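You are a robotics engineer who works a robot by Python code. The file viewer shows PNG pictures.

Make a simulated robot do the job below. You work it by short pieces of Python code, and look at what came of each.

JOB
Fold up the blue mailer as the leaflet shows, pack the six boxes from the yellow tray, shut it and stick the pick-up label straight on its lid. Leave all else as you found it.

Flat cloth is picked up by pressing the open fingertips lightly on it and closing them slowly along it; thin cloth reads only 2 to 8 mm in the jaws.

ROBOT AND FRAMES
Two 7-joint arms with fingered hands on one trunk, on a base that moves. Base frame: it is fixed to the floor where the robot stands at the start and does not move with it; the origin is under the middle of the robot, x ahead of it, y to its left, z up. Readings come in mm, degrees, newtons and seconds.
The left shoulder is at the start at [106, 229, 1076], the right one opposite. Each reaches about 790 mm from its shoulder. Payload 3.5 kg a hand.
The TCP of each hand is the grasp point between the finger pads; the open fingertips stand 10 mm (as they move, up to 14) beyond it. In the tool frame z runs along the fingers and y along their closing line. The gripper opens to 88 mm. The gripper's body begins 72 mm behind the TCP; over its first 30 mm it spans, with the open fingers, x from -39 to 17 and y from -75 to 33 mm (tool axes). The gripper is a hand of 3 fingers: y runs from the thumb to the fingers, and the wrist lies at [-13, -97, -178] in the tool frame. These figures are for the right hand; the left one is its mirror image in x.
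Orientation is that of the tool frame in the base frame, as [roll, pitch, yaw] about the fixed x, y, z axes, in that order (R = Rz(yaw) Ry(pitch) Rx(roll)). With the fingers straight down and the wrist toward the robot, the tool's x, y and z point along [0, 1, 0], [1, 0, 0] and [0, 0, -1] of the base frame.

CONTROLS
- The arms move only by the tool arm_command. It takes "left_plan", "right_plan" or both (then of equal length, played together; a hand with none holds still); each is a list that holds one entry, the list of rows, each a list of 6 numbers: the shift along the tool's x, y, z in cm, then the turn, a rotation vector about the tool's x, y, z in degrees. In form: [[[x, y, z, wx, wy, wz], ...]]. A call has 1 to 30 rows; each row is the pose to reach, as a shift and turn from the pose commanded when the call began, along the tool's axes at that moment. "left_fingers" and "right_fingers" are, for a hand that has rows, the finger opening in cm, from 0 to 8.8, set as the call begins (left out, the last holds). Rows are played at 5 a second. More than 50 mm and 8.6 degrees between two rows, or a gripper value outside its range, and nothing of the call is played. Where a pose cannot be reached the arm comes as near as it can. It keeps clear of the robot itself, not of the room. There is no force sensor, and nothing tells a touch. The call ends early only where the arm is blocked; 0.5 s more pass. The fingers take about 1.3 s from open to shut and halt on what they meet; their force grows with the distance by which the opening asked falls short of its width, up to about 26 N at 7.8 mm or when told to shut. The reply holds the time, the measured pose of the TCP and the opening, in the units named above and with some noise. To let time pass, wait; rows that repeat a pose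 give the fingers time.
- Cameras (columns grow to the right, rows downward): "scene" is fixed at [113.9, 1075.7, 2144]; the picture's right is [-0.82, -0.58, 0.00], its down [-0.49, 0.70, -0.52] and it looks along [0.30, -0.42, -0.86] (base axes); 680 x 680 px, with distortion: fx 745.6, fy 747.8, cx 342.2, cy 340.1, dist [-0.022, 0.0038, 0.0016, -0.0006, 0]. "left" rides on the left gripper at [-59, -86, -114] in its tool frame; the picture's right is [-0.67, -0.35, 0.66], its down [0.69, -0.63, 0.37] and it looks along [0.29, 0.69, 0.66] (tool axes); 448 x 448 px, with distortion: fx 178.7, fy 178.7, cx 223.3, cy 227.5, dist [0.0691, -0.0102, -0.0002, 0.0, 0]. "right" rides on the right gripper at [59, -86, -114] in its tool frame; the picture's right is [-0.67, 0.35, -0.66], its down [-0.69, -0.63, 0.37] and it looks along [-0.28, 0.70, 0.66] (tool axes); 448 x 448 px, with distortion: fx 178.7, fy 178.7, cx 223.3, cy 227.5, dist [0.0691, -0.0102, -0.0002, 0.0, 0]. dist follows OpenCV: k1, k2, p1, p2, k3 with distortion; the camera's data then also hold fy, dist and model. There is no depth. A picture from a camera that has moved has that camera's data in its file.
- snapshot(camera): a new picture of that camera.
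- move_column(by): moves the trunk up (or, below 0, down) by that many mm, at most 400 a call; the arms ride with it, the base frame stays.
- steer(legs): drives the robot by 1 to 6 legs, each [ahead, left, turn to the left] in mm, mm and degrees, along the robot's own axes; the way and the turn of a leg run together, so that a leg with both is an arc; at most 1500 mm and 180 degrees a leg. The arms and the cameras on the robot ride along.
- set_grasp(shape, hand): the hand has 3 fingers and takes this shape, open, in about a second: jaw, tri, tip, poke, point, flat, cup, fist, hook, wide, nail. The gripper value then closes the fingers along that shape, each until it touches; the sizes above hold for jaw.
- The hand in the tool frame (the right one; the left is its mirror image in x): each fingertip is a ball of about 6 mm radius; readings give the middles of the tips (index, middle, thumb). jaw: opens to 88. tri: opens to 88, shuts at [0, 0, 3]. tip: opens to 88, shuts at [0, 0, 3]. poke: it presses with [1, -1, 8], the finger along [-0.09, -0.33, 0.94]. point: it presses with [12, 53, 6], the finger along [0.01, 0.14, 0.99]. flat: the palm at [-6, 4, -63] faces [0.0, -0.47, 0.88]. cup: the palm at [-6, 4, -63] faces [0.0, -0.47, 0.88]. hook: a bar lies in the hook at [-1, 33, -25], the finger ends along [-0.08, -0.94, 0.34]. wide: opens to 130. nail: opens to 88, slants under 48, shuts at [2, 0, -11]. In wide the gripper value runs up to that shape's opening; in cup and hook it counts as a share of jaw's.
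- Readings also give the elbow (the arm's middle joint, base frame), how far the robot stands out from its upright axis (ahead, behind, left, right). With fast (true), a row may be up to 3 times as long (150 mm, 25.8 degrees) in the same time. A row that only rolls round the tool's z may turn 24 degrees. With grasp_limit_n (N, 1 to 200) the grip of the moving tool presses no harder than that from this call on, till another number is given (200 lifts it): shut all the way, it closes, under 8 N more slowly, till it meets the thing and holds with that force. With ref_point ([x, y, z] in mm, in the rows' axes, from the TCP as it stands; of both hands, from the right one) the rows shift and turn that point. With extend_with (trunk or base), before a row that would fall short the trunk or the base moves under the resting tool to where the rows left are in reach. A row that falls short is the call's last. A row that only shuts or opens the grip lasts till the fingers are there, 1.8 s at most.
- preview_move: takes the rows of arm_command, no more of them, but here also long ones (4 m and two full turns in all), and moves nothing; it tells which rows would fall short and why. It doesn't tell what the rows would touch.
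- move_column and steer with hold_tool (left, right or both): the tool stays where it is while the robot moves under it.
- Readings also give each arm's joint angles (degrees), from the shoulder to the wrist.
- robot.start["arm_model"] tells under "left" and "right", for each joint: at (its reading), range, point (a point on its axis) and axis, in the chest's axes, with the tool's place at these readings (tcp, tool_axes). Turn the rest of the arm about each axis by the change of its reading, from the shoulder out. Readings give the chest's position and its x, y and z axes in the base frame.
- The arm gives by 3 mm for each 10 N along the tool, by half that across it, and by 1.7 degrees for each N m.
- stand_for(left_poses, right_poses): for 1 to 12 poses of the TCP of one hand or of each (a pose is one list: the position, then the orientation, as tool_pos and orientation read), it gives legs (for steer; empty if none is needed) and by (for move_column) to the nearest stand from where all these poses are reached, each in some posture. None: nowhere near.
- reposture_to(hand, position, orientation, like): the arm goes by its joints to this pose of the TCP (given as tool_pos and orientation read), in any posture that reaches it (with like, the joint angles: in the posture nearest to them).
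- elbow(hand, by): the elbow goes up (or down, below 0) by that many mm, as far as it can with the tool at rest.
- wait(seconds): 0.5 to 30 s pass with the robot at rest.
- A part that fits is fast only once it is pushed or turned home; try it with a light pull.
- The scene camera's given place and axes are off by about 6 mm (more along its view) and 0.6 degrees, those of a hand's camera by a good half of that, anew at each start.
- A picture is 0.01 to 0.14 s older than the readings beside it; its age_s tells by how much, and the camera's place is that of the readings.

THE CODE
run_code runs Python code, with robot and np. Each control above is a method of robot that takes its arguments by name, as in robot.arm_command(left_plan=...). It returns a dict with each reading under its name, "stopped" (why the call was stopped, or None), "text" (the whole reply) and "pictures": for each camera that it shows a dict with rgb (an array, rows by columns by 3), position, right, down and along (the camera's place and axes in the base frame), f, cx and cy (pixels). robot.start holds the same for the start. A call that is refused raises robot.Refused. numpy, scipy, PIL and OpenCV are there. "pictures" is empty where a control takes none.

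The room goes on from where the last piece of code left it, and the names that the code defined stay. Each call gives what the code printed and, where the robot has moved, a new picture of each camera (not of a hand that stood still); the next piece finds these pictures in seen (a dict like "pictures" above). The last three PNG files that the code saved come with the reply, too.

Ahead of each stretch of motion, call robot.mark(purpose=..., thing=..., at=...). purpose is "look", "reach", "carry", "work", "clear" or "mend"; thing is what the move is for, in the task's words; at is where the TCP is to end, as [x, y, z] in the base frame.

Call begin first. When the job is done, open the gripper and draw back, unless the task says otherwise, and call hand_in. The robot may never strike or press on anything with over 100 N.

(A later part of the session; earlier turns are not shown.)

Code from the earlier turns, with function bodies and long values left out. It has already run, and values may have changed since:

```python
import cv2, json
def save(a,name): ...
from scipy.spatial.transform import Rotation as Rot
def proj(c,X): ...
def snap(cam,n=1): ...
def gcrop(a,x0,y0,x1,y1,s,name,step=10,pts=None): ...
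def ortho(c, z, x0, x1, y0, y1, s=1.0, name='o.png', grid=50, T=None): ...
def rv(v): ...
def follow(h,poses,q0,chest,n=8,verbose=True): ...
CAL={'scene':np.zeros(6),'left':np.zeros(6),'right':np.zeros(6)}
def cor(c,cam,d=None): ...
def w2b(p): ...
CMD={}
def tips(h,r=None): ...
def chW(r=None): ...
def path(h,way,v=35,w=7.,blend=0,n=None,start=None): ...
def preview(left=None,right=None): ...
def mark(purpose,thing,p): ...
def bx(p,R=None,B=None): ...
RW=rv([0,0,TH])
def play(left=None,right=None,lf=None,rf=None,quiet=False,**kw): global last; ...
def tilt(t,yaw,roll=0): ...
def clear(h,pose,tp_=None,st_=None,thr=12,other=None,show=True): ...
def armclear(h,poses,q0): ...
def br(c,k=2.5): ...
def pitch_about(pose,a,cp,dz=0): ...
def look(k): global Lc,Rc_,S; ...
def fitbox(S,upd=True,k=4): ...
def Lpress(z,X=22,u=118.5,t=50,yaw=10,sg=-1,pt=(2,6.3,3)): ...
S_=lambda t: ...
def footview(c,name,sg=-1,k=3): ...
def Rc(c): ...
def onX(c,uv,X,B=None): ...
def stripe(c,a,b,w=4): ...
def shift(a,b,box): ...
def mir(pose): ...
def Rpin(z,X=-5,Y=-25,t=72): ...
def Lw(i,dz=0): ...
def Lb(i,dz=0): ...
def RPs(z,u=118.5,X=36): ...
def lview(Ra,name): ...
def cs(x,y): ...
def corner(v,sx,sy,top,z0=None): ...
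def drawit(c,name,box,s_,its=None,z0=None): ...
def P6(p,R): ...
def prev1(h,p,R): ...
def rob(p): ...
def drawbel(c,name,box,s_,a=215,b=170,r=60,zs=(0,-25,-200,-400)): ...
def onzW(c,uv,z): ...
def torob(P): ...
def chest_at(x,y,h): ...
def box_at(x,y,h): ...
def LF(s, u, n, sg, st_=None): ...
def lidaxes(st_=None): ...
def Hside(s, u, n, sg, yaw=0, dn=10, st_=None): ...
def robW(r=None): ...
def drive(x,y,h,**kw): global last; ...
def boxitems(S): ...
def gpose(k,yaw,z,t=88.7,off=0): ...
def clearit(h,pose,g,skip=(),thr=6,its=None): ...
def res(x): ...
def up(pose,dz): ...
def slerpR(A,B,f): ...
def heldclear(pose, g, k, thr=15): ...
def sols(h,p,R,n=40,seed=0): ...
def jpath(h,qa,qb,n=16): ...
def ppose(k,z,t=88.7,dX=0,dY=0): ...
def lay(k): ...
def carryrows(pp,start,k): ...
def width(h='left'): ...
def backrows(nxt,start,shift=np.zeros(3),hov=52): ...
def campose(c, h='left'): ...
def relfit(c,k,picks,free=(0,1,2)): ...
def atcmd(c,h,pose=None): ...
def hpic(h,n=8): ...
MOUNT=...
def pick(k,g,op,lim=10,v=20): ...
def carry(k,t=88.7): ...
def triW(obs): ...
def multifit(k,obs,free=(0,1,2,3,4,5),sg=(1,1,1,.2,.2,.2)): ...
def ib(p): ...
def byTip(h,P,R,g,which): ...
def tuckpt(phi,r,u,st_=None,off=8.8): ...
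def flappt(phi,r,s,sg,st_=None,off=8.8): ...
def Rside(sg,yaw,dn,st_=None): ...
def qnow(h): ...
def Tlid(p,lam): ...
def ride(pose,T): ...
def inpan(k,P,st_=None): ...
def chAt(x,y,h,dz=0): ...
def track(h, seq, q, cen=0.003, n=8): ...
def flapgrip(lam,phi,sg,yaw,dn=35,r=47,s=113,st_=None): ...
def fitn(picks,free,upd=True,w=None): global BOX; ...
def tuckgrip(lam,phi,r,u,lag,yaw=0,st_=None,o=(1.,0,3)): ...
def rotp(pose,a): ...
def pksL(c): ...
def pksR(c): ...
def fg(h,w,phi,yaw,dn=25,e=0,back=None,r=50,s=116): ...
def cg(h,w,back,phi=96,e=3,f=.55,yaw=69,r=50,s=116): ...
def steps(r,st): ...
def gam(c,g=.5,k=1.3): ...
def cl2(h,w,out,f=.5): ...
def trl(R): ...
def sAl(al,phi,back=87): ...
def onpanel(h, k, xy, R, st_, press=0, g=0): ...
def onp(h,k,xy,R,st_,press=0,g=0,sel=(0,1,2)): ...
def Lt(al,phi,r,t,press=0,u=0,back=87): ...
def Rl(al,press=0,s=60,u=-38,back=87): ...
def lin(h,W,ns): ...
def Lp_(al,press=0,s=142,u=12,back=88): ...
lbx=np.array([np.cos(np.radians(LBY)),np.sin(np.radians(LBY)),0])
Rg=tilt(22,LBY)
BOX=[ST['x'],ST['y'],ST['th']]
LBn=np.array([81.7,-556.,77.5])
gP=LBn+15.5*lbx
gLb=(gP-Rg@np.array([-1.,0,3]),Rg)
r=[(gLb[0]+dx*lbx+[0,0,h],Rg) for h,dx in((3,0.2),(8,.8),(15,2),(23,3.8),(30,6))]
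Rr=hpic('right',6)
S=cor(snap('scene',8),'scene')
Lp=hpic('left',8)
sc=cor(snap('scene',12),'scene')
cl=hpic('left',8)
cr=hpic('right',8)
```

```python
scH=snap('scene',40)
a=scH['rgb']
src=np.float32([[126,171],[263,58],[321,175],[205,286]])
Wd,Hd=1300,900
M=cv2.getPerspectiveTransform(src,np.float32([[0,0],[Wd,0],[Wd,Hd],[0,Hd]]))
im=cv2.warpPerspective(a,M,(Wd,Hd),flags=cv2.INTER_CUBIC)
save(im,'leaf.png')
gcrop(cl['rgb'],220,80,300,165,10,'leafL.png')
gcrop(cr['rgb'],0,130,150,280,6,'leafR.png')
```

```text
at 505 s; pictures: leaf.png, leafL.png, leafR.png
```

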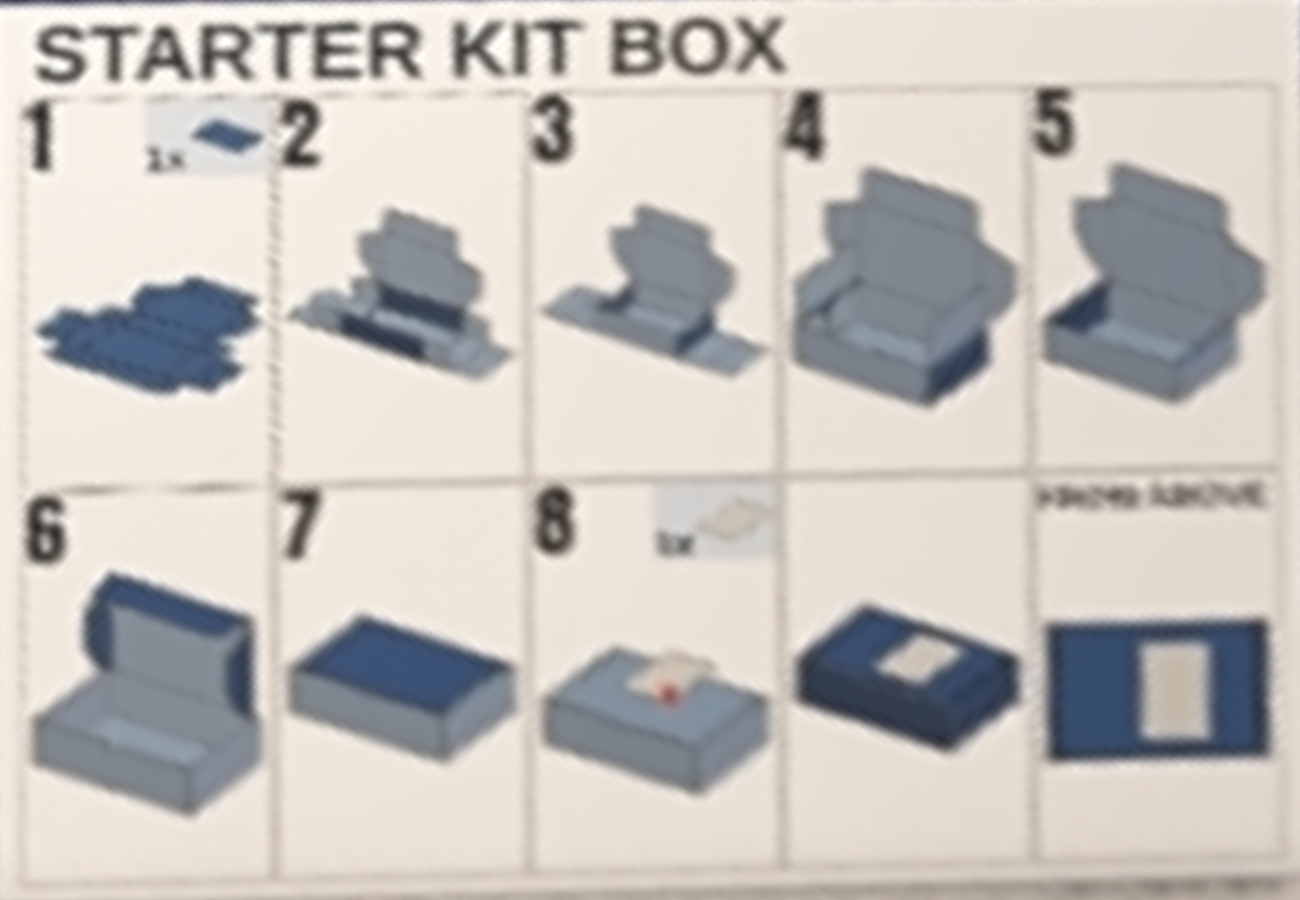

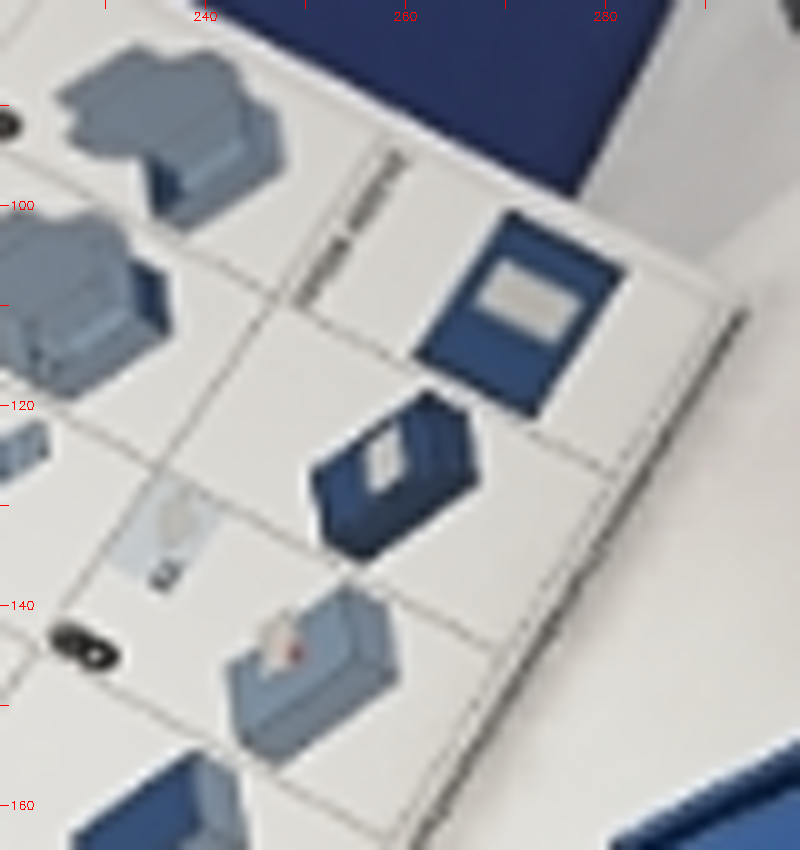

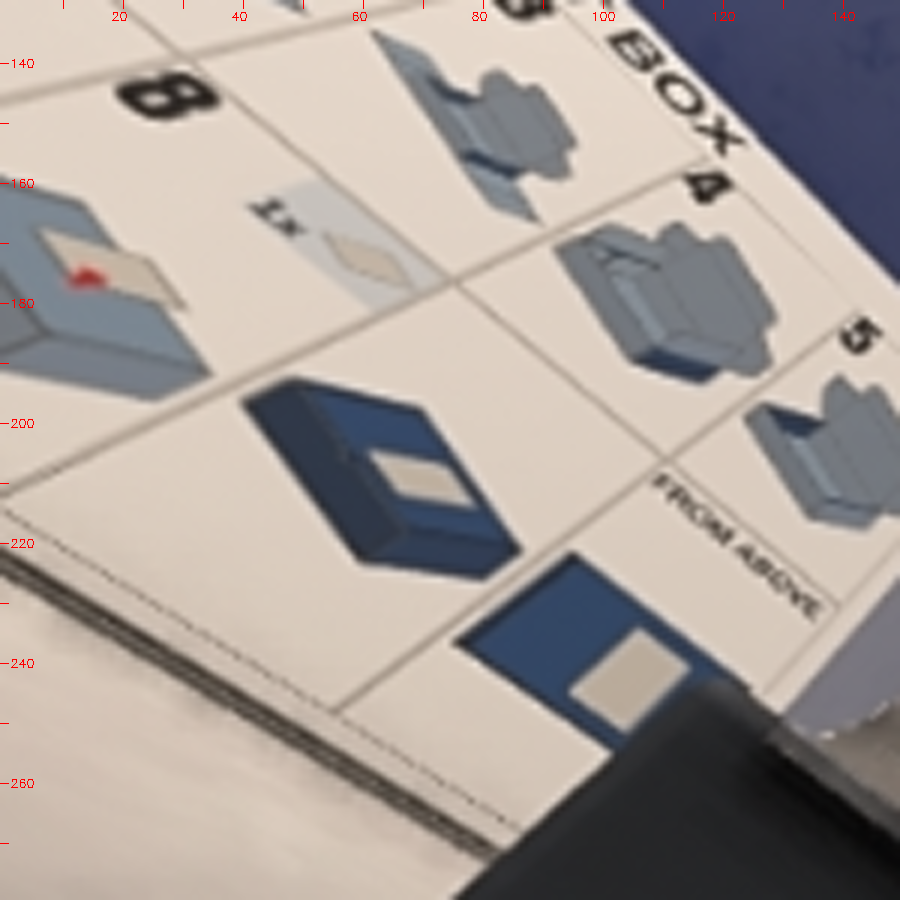

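```python
p0,R0=CMD['right']
tgt=(p0+np.array([-2,6,45.]),tilt(21,-19))
pr=path('right',[(p0+[0,0,20],R0),tgt],v=10,blend=8)
preview(right=pr)
mark('carry','pick-up label',tgt[0])
play(right=pr)
cr=hpic('right',6); sc=cor(snap('scene',12),'scene'); cl=hpic('left',6)
gcrop(cr['rgb'],90,170,290,370,4,'a.png')
gcrop(sc['rgb'],350,140,480,250,7,'b.png')
gcrop(cl['rgb'],300,0,448,100,6,'c.png')
```

```text
every row is in reach
t 506.9 rows 6
right W[  97.3 -558.1  152.9] gap 0.0 q[  8 112 -33 126 -15 -93 172] dev [-0.2 -2.5 -0.8] rot [ 0.3  0.1 -0.4]
    tipsW [[102.6, -553.5, 153.9], [98.4, -567.4, 154.9], [97.2, -558.2, 146.5]] tool [[6.1, 2.2, 2.8], [-8.4, 3.4, 3.1], [-0.1, -6.0, 2.2]]
at 507 s; pictures: scene, right, a.png, b.png, c.png
```

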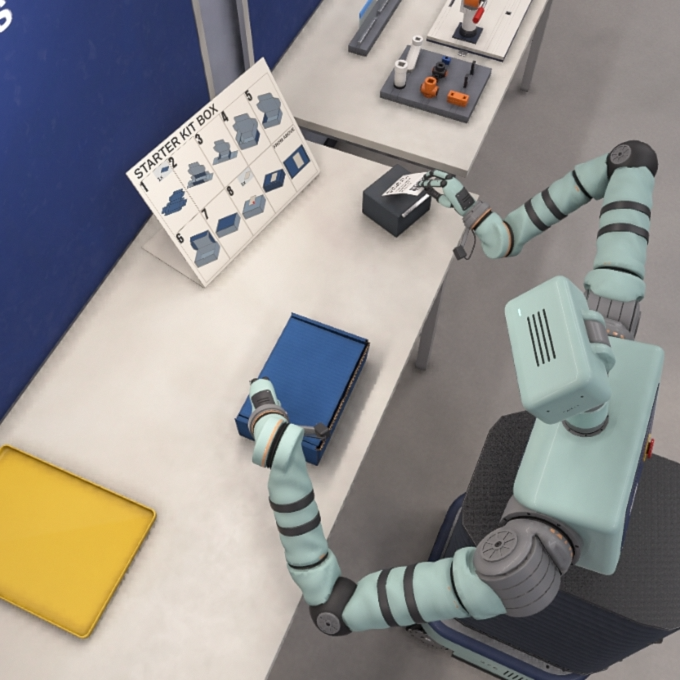

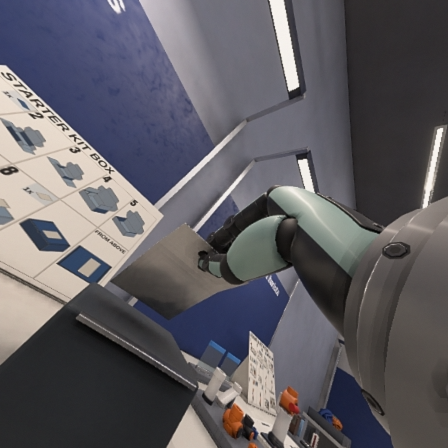

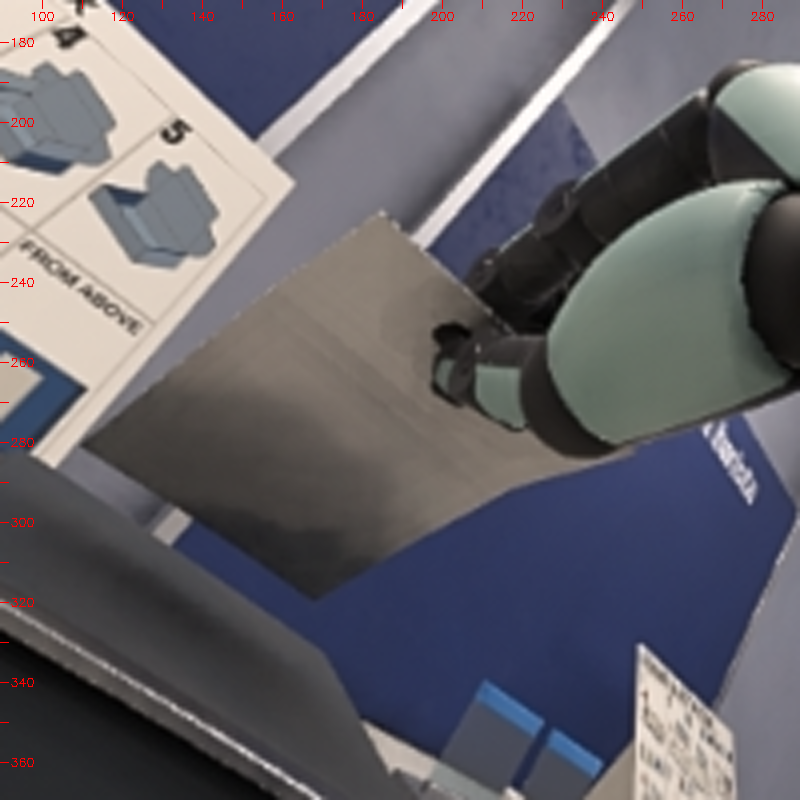

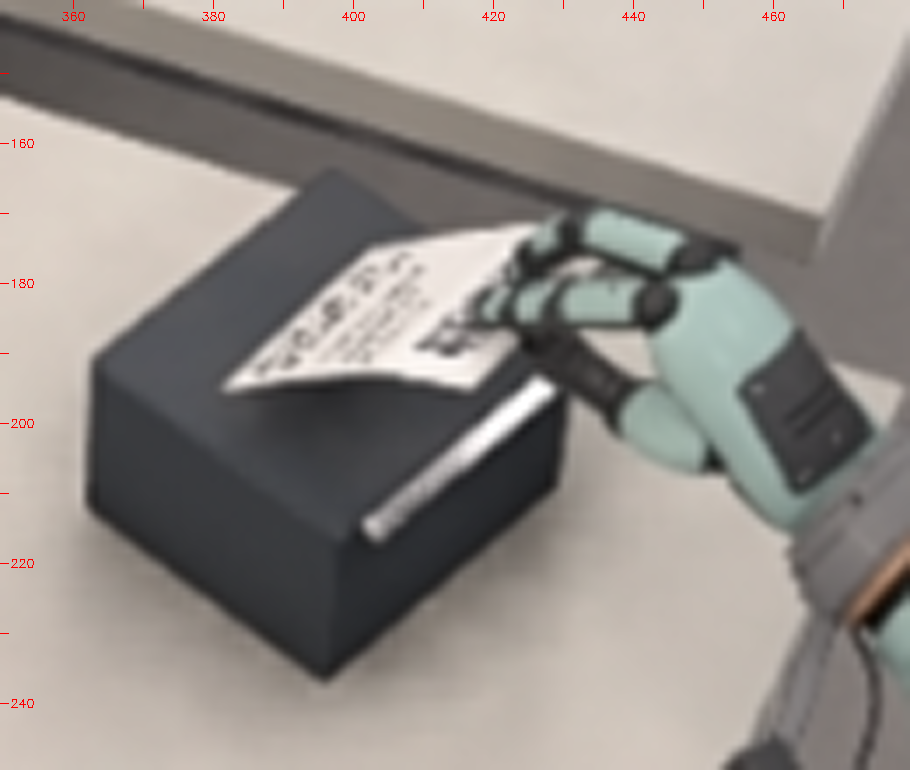

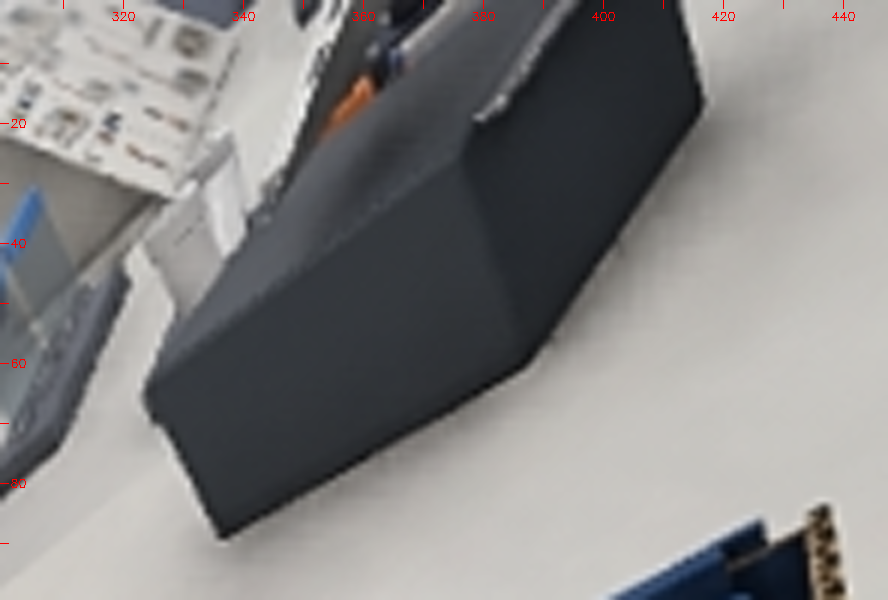

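```python
crA,scA=cr,sc; poseA=CMD['right']
obs={'FL':((110,280.5),(381.0,195.4)),'FR':((168,319.5),(402,174.8)),'NL':((185.3,222.2),(417.3,195.5))}
P={}
for k,(u,v) in obs.items():
    P[k],r=triW([(crA,u),(scA,v)]); print(k,P[k],r,'tool',((P[k]-poseA[0])@poseA[1]).round(1))
d=P['FL']-P['FR']; print(np.linalg.norm(d),np.degrees(np.arctan2(-d[0],d[1])),d)
d=P['FL']-P['NL']; print(np.linalg.norm(d),np.degrees(np.arctan2(d[1],d[0])),d)
gcrop(br(crA['rgb']) if False else crA['rgb'],100,210,260,330,7,'a.png')
gcrop(scA['rgb'],375,162,445,205,15,'b.png',step=5)
print(MOUNT, CAL)
```

```text
FL [ 186.2 -544.    90.1] [1.1 0.4] tool [ 39.9 -30.6  97.5]
FR [ 165.1 -617.7   91.4] [0.4 0.2] tool [-36.7 -28.  100.8]
NL [  97.3 -516.7  157.4] [0.5 0.2] tool [ 36.7  -1.1 -13.4]
76.6719635851333 -15.976194561016694 [21.1 73.7 -1.3]
114.79455562002929 -17.07102129131907 [ 88.9 -27.3 -67.3]
{'right': (array([  59.,  -86., -114.]), array([[-0.67,  0.35, -0.66],
       [-0.69, -0.63,  0.37],
       [-0.28,  0.69,  0.66]])), 'left': (array([ -59.,  -86., -114.]), array([[-0.67, -0.35,  0.66],
       [ 0.69, -0.63,  0.37],
       [ 0.28,  0.69,  0.66]]))} {'scene': array([ 1.46, -8.01,  9.46, -0.56,  0.24, -0.02]), 'left': array([ 2.51,  2.54, -4.17,  0.36, -0.11,  0.15]), 'right': array([ 6.57,  2.  ,  1.83, -0.18, -0.04, -0.28])}
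at 507 s; pictures: a.png, b.png
```

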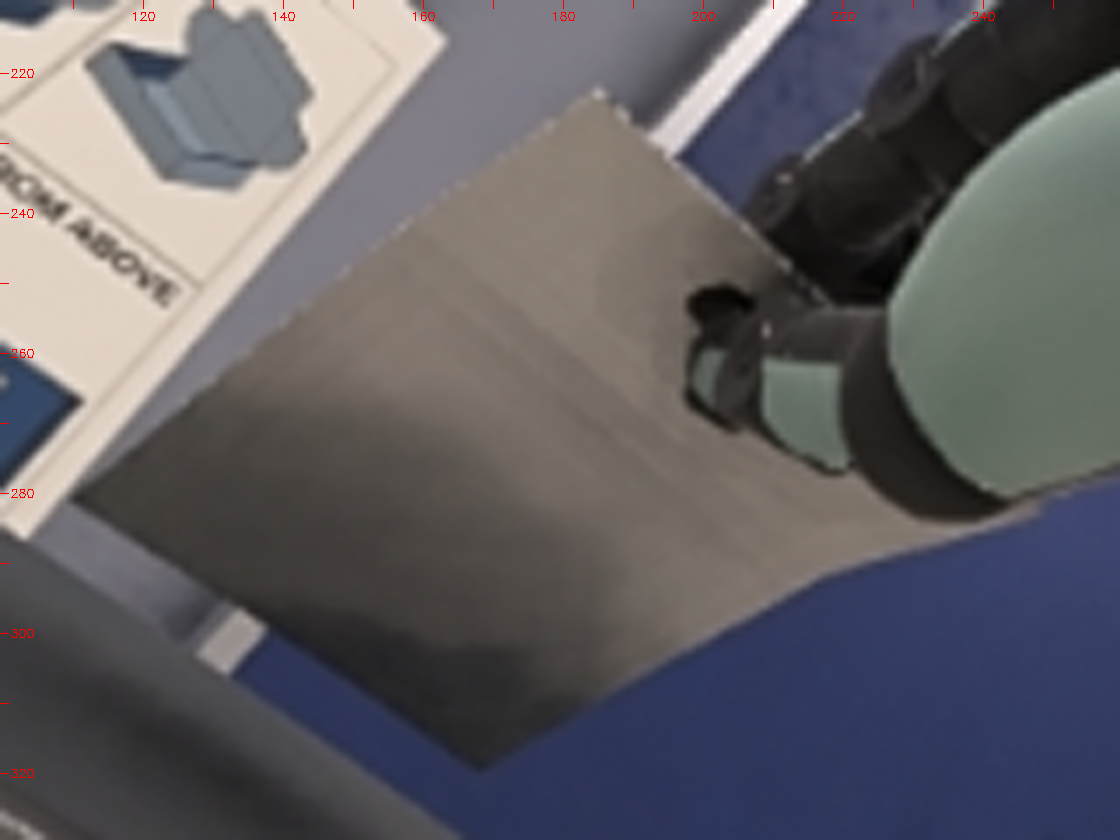

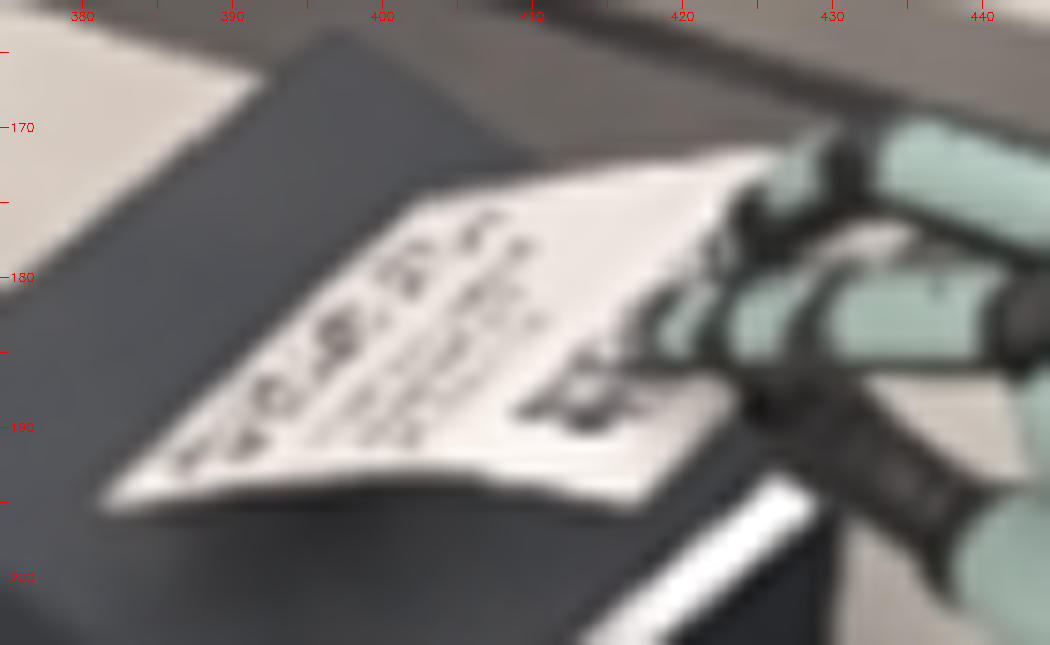

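```python
print([ (j['range']) for j in robot.start['arm_model']['right']['joints']] if 'joints' in robot.start['arm_model']['right'] else robot.start['arm_model']['right'])
Tw=np.eye(4); Tw[:3,:3]=RW; Tw[:3,3]=w2b([0,0,0])
def TB():
    T=np.eye(4); T[:3,:3]=RW@rv([0,0,BOX[2]]); T[:3,3]=w2b([BOX[0],BOX[1],0]); return T
sc=cor(snap('scene',30),'scene'); cl=hpic('left',12)
ortho(sc,76.5,-110,110,-150,150,3.5,'a.png',grid=20,T=TB())
ortho(cl,76.5,-110,110,-150,150,3.5,'b.png',grid=20,T=TB())
```

```text
{'at': [71.95, 113.1, -32.98, 130.97, -110.04, 81.66, -153.24], 'range': [[-66.0, 170.0], [-23.0, 147.0], [-147.0, 147.0], [2.0, 144.0], [-164.0, 164.0], [-164.0, 164.0], [-172.0, 172.0]], 'point': [[36.8, -173.0, 0.6], [55.7, -236.3, 13.8], [46.8, -321.3, 43.1], [48.3, -515.8, 129.3], [120.1, -468.3, 171.5], [246.1, -328.9, 221.3], [289.7, -328.9, 187.8]], 'axis': [[-0.0008, -0.9553, 0.2955], [-0.3072, -0.281, -0.9092], [-0.0988, -0.9408, 0.3241], [-0.6267, 0.3118, 0.7141], [0.6484, 0.717, 0.256], [0.1587, 0.7733, -0.6139], [0.7932, 0.0006, -0.6089]], 'slides': [False, False, False, False, False, False, False], 'tcp': [386.9, -316.1, 75.8], 'tool_axes': [[-0.0008, 1.0, 0.0], [0.9637, 0.0008, 0.2671], [0.2671, 0.0002, -0.9637]]}
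at 507 s; pictures: a.png, b.png
```

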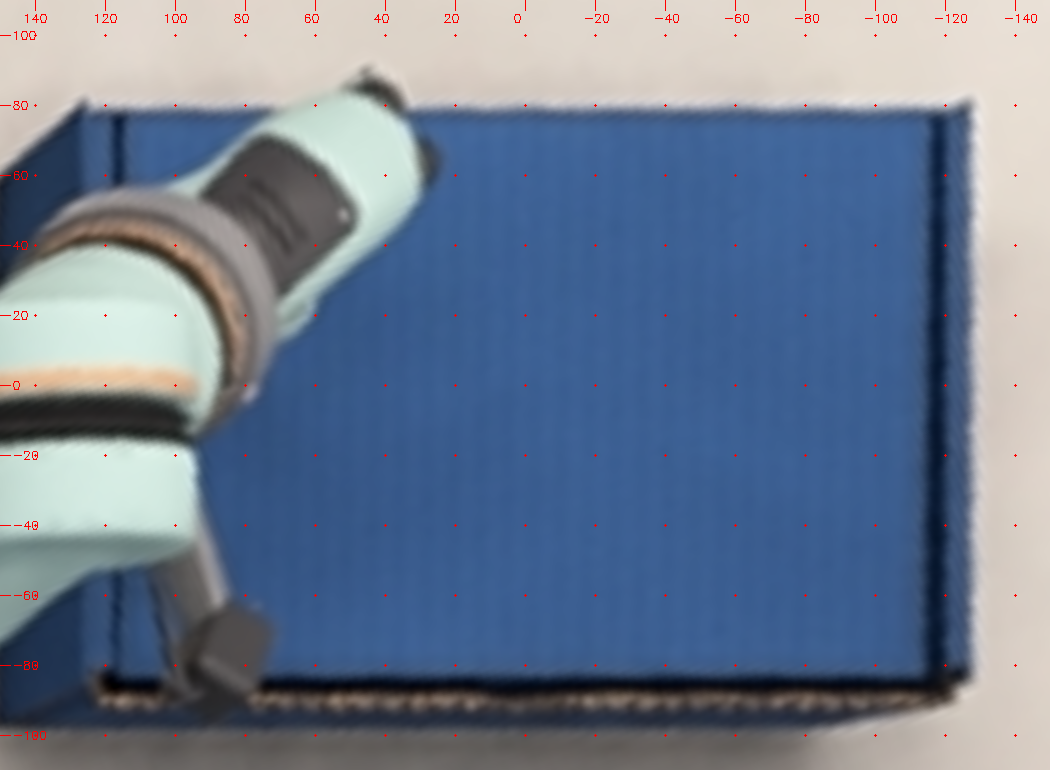

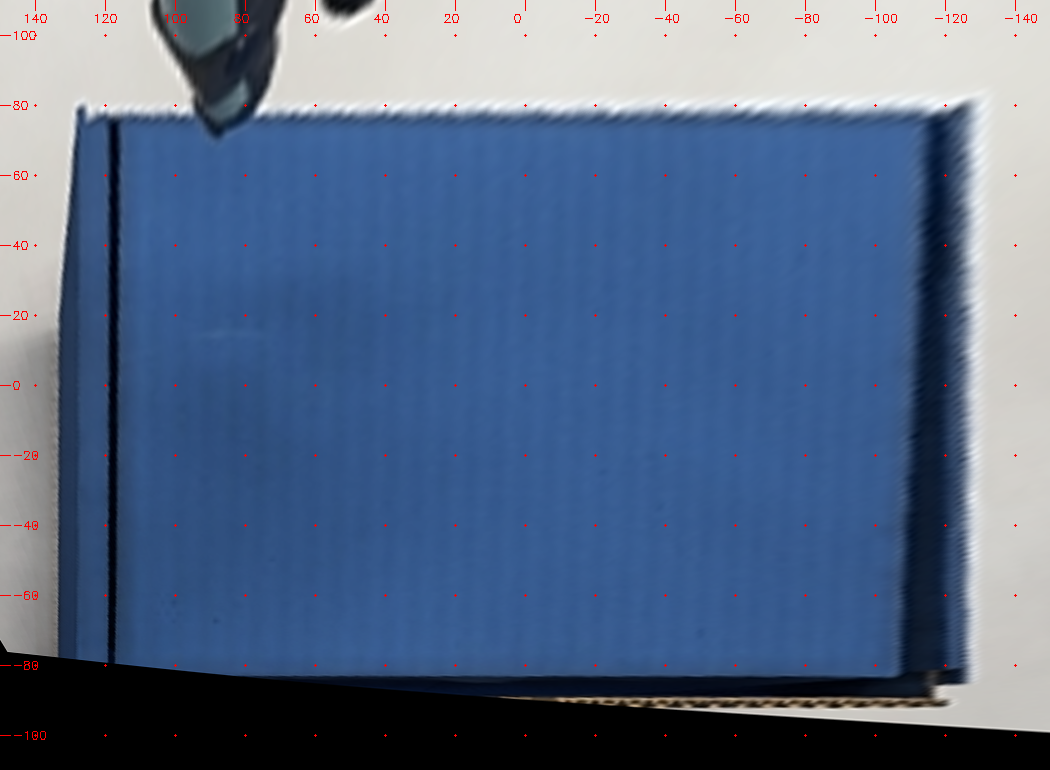

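```python
yawR=BOX[2]-2.3
def hover(X,Y,z,pit=22,yaw=None,roll=0): return bx([X,Y,z]),tilt(pit,yawR if yaw is None else yaw,roll)
hv=hover(-27,-20,153,21)
mid=(np.array([135,-330,168.]),tilt(22,-9))
pr=path('right',[mid,hv],v=28,blend=100)
print(len(pr)); preview(right=pr)
print(armclear('right',pr,qnow('right')))
for q in pr[-3:]: clear('right',q,other=('left',CMD['left']))
for pit in (22,30,38,45):
    for z in (100,110,120):
        print(pit,z,end=''); clear('right',hover(-41,-20,z,pit),0)
o=follow('right',[(str(i),p,R) for i,(p,R) in enumerate(pr)],qnow('right'),chW(),verbose=False)
for nm,q,e,a in o[::2]: print(nm,q.round(),round(e,1),round(a,1))
```

```text
18
every row is in reach
[150, 151, 152, 153, 153, 154, 152, 149, 145, 142, 139, 137, 134, 131, 127, 123, 120, 118]
    
    
    
22 100    thb-lid 5, thb-tuck 8, thb-front 8, thbT-lid 11
22 110    
22 120    
30 100    thb-lid 8, thbT-lid 11
30 110    
30 120    
38 100    thb-lid 10, thbT-lid 12
38 110    
38 120    
45 100    thbT-lid 12
45 110    
45 120    
0 [  2.  37.  23. 126. -13. -30.  65.] 0.0 0.0
2 [  6.  32.  18. 131. -10. -35.  57.] 0.0 0.0
4 [ 10.  33.   9. 134. -14. -44.  62.] 0.0 0.0
6 [ 15.  28.   1. 136. -16. -49.  59.] 0.0 0.0
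8 [ 20.  21.  -6. 136. -19. -52.  55.] 0.0 0.0
10 [ 23.  16. -15. 135. -26. -55.  56.] 0.0 0.0
12 [ 27.  14. -25. 132. -34. -61.  63.] 0.0 0.0
14 [ 33.  13. -34. 127. -38. -68.  70.] 0.0 0.0
16 [ 39.  11. -42. 121. -40. -75.  77.] 0.0 0.0
at 507 s; pictures: scene
```

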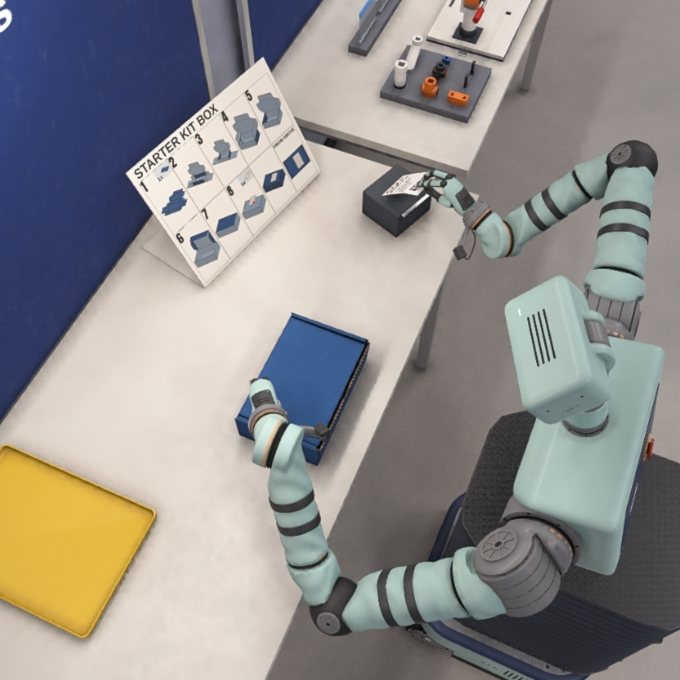

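```python
mark('carry','pick-up label',hv[0])
play(right=pr)
cr=hpic('right',8); sc=cor(snap('scene',24),'scene'); cl=hpic('left',8)
gcrop(cr['rgb'],60,190,280,390,5,'a.png')
gcrop(sc['rgb'],280,330,380,410,10,'b.png',step=5)
gcrop(cl['rgb'],260,40,448,260,5,'c.png')
```

```text
t 511.6 rows 18
right W[132.1 -92.3 151.8] gap 0.0 q[  59   28  -61  122  -18 -106  106] dev [-0.2 -2.  -1.2] rot [-0.1 -0.2 -0.1]
    tipsW [[133.8, -83.7, 150.5], [134.6, -102.1, 153.3], [131.6, -91.8, 145.0]] tool [[8.7, -0.6, 1.8], [-9.7, 2.4, 2.1], [0.5, -6.5, 2.0]]
at 512 s; pictures: scene, right, a.png, b.png, c.png
```

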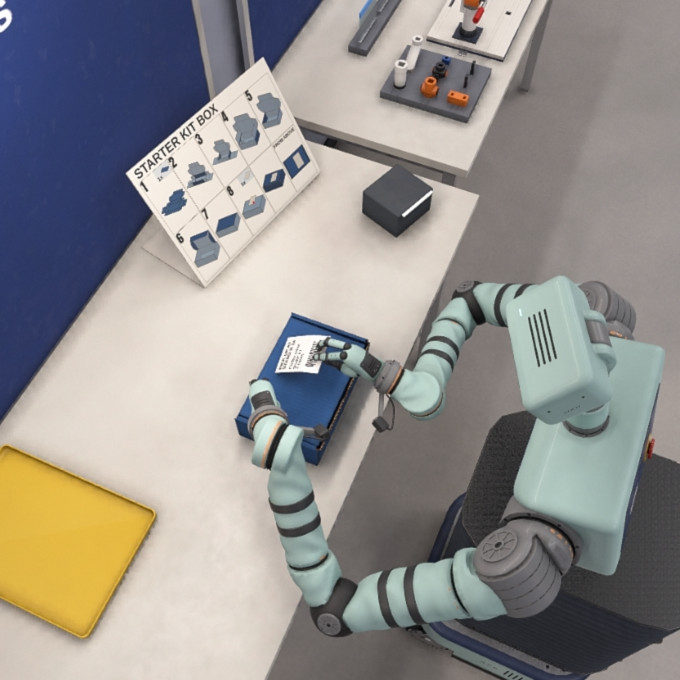

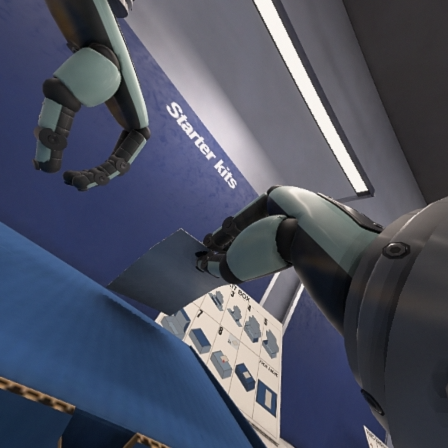

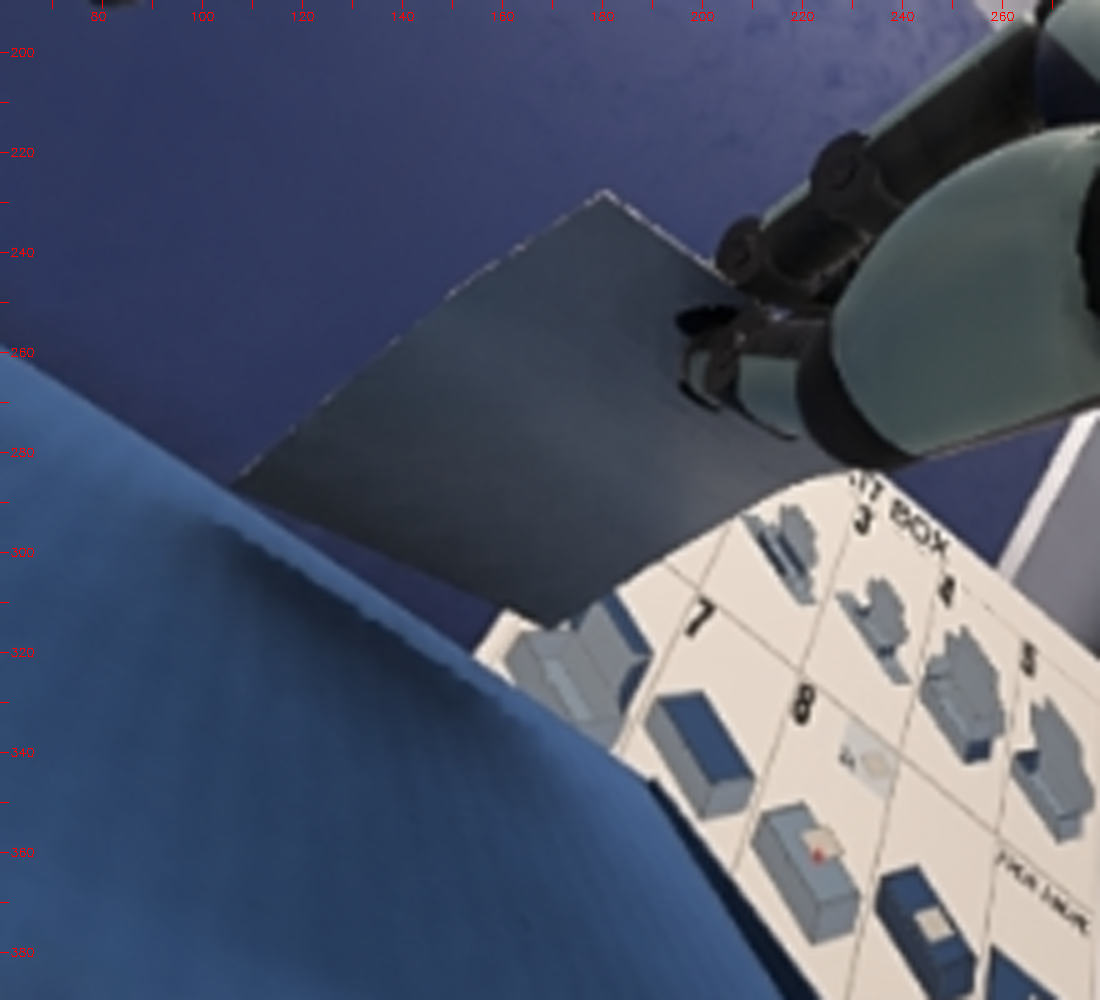

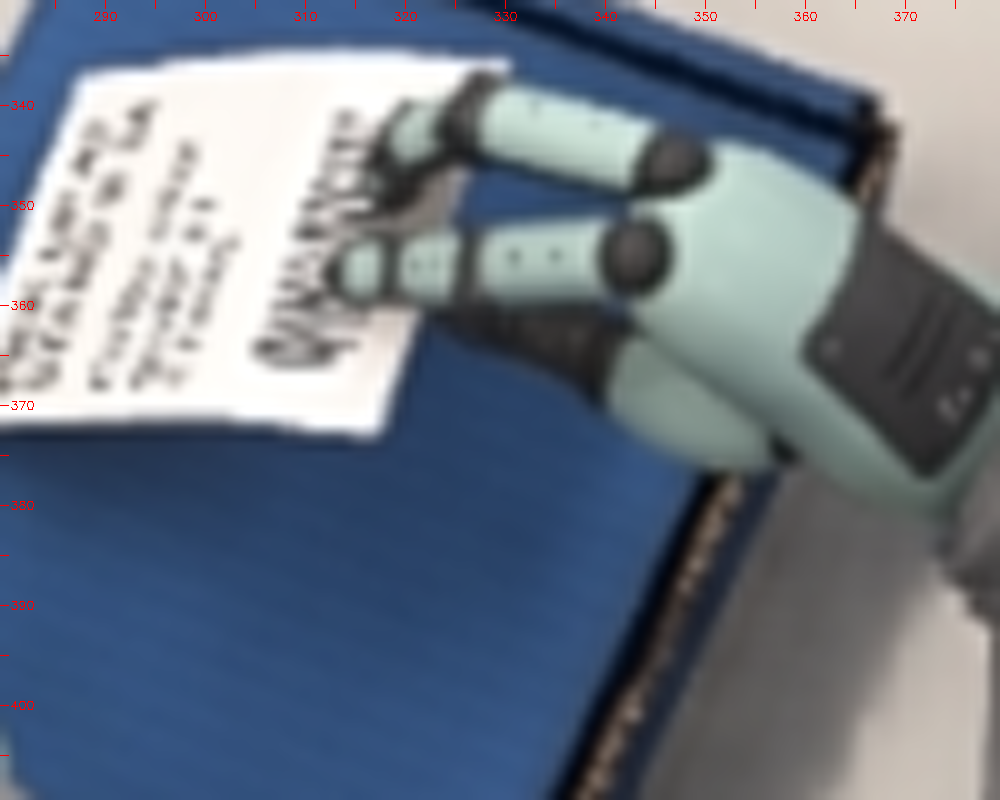

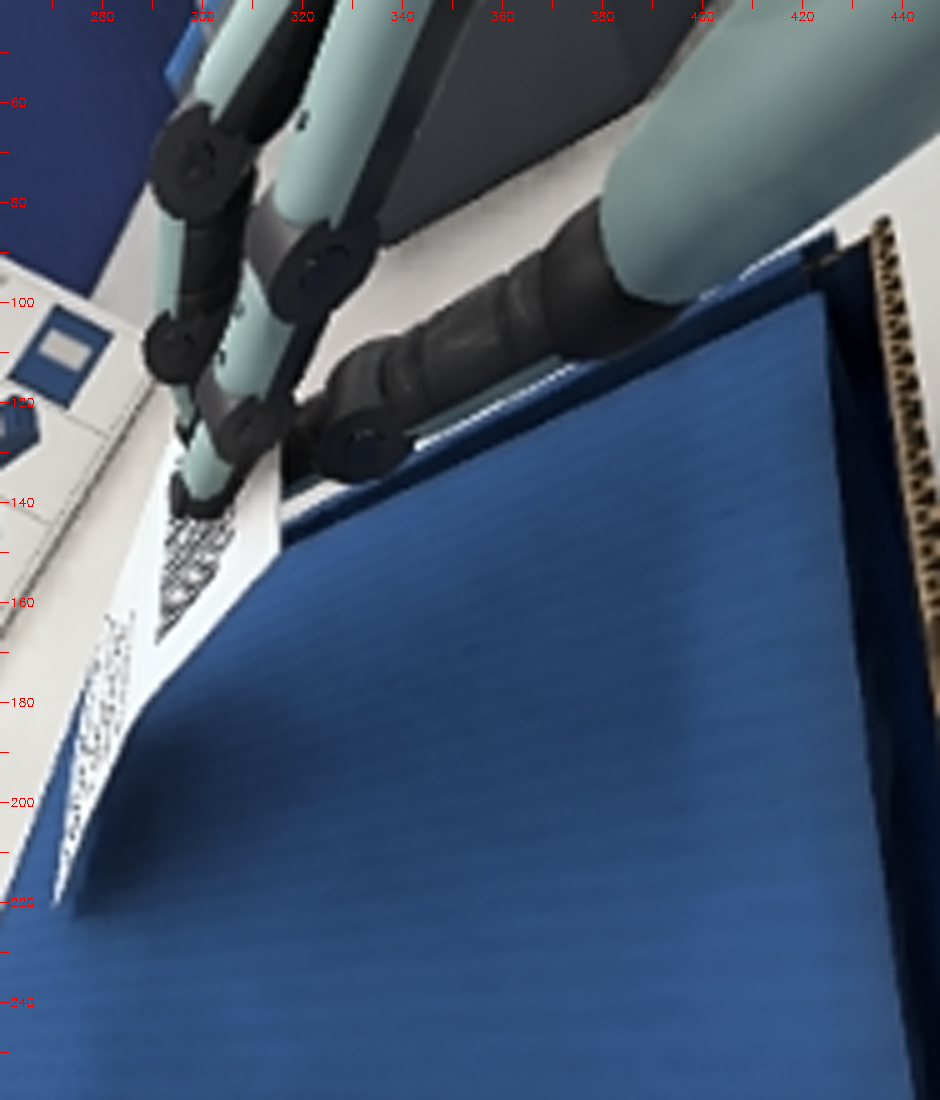

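```python
crB,scB,clB=cr,sc,cl
gcrop(scB['rgb'],268,328,338,382,14,'b.png',step=5)
obs={'FL':[(crB,(104.5,286.8)),(scB,(275.3,372.7)),(clB,(270,221.5))],'FR':[(crB,(170.7,316)),(scB,(287.2,337))],'NL':[(crB,(180.8,227.6)),(scB,(317.5,373.3)),(clB,(316,149.5))]}
P={}
for k,o in obs.items():
    X,r=triW(o); P[k]=ib(X); print(k,P[k].round(1),r)
    if len(o)==3:
        for i,j in((0,1),(1,2),(0,2)):
            X,r=triW([o[i],o[j]]); print('   ',i,j,ib(X).round(1),r)
d=P['FL']-P['FR']; print(np.linalg.norm(d),np.degrees(np.arctan2(-d[0],d[1])),d)
d=P['FL']-P['NL']; print(np.linalg.norm(d),np.degrees(np.arctan2(d[1],d[0])),d)
for z in (155,160,165,170): 
    X=ib(onzW(scB,[(330.5,335.3)],z)[0]); print('NR',X.round(1),np.linalg.norm(X-P['NL']).round(1),np.linalg.norm(X-P['FR']).round(1))
r=robot.snapshot(camera='right'); print(r['time'],r['right_fingertips'])
```

```text
FL [48.9 15.1 84.5] [1.1 0.4 0.1]
    0 1 [49.  15.1 84.5] [1.1 0.5]
    1 2 [49.3 14.2 84. ] [0.1 0.2]
    0 2 [48.4 15.6 84.6] [0.6 0.4]
FR [ 58.1 -61.4  94.8] [0.3 0.2]
NL [-41.8  16.8 150.2] [1.  0.6 1.7]
    0 1 [-41.4  16.7 151.1] [0.8 0.3]
    1 2 [-40.7  14.4 147.5] [0.  0.1]
    0 2 [-42.7  17.8 150. ] [0.9 0.9]
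77.74998392282792 6.830773978679883 [ -9.17  76.52 -10.3 ]
111.99705353267112 -1.0790183710705463 [ 90.69  -1.71 -65.7 ]
NR [-32.7 -64.2 155. ] 81.7 109.0
NR [-34.  -61.5 160. ] 79.3 112.8
NR [-35.2 -58.7 165. ] 77.3 116.7
NR [-36.4 -56.  170. ] 75.6 120.9
Traceback (most recent call last):
  File "code295", line 14, in <module>
    r=robot.snapshot(camera='right'); print(r['time'],r['right_fingertips'])
                                            ~^^^^^^^^
KeyError: 'time'
at 512 s; pictures: b.png
```

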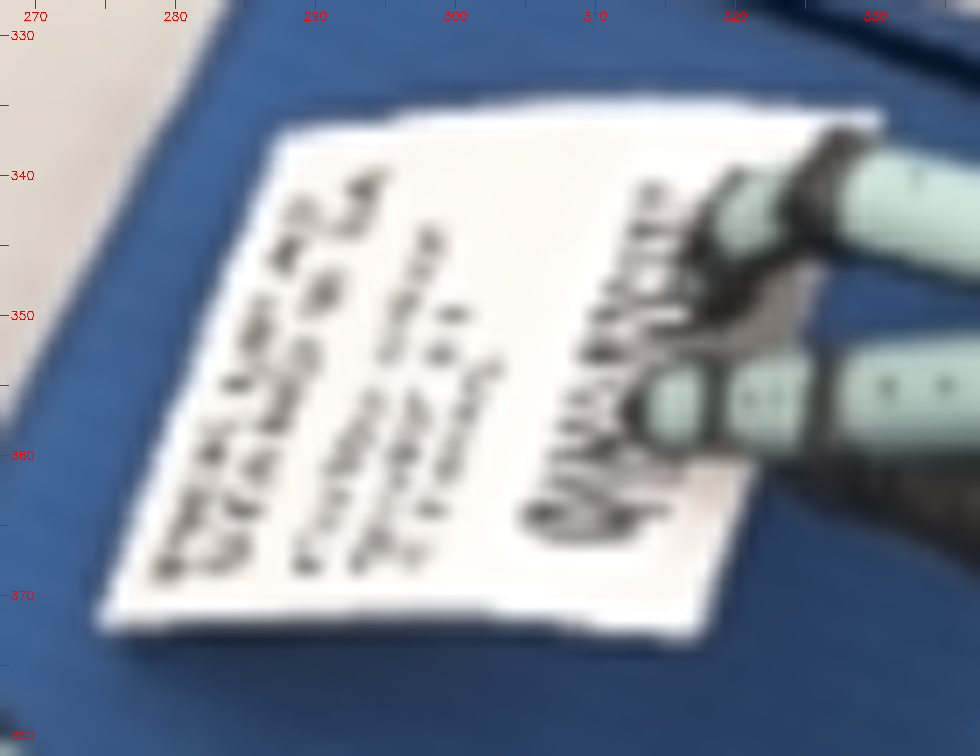

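```python
Zb=rv([0,0,BOX[2]])
def square(d,Fc,tgtF,pose):
    d=np.array(d,float); d/=np.linalg.norm(d); ax=np.cross(d,[0,1,0]); Rr=Rot.from_rotvec(ax/np.linalg.norm(ax)*np.arcsin(np.linalg.norm(ax))).as_matrix()
    t=ib(pose[0]); F2=Rr@(Fc-t)
    print('rot',Rot.from_matrix(Rr).as_rotvec(degrees=True).round(1),'far edge from TCP',F2.round(1))
    return bx(np.array(tgtF)-F2), Zb@Rr@Zb.T@pose[1]
hv2=square([-8.3,76.3,-11],(P['FL']+P['FR'])/2,[55,-19.5,83],CMD['right'])
print(ib(hv2[0]).round(1))
pr=lin('right',[hv2],[3]); preview(right=pr); clear('right',hv2,other=('left',CMD['left']))
mark('carry','pick-up label',hv2[0])
play(right=pr)
cr=hpic('right',6); sc=cor(snap('scene',16),'scene'); cl=hpic('left',6)
gcrop(cr['rgb'],80,200,260,350,6,'a.png')
gcrop(sc['rgb'],268,328,338,382,14,'b.png',step=5)
gcrop(cl['rgb'],250,110,350,240,8,'c.png')
```

```text
rot [ 8.2  0.  -6.2] far edge from TCP [ 80.2  -2.7 -63.8]
[-25.2 -16.8 146.8]
every row is in reach
    
t 512.7 rows 3
right W[133.6 -90.1 147. ] gap 0.0 q[  56   20  -58  116  -22 -112  113] dev [-0.4 -3.   0.2] rot [ 0.  -0.2 -0.2]
    tipsW [[137.3, -81.5, 146.3], [136.7, -100.1, 147.3], [133.3, -88.6, 140.3]] tool [[8.9, -0.9, 3.0], [-9.3, 3.2, 3.5], [0.5, -6.5, 2.0]]
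at 513 s; pictures: scene, right, a.png, b.png, c.png
```

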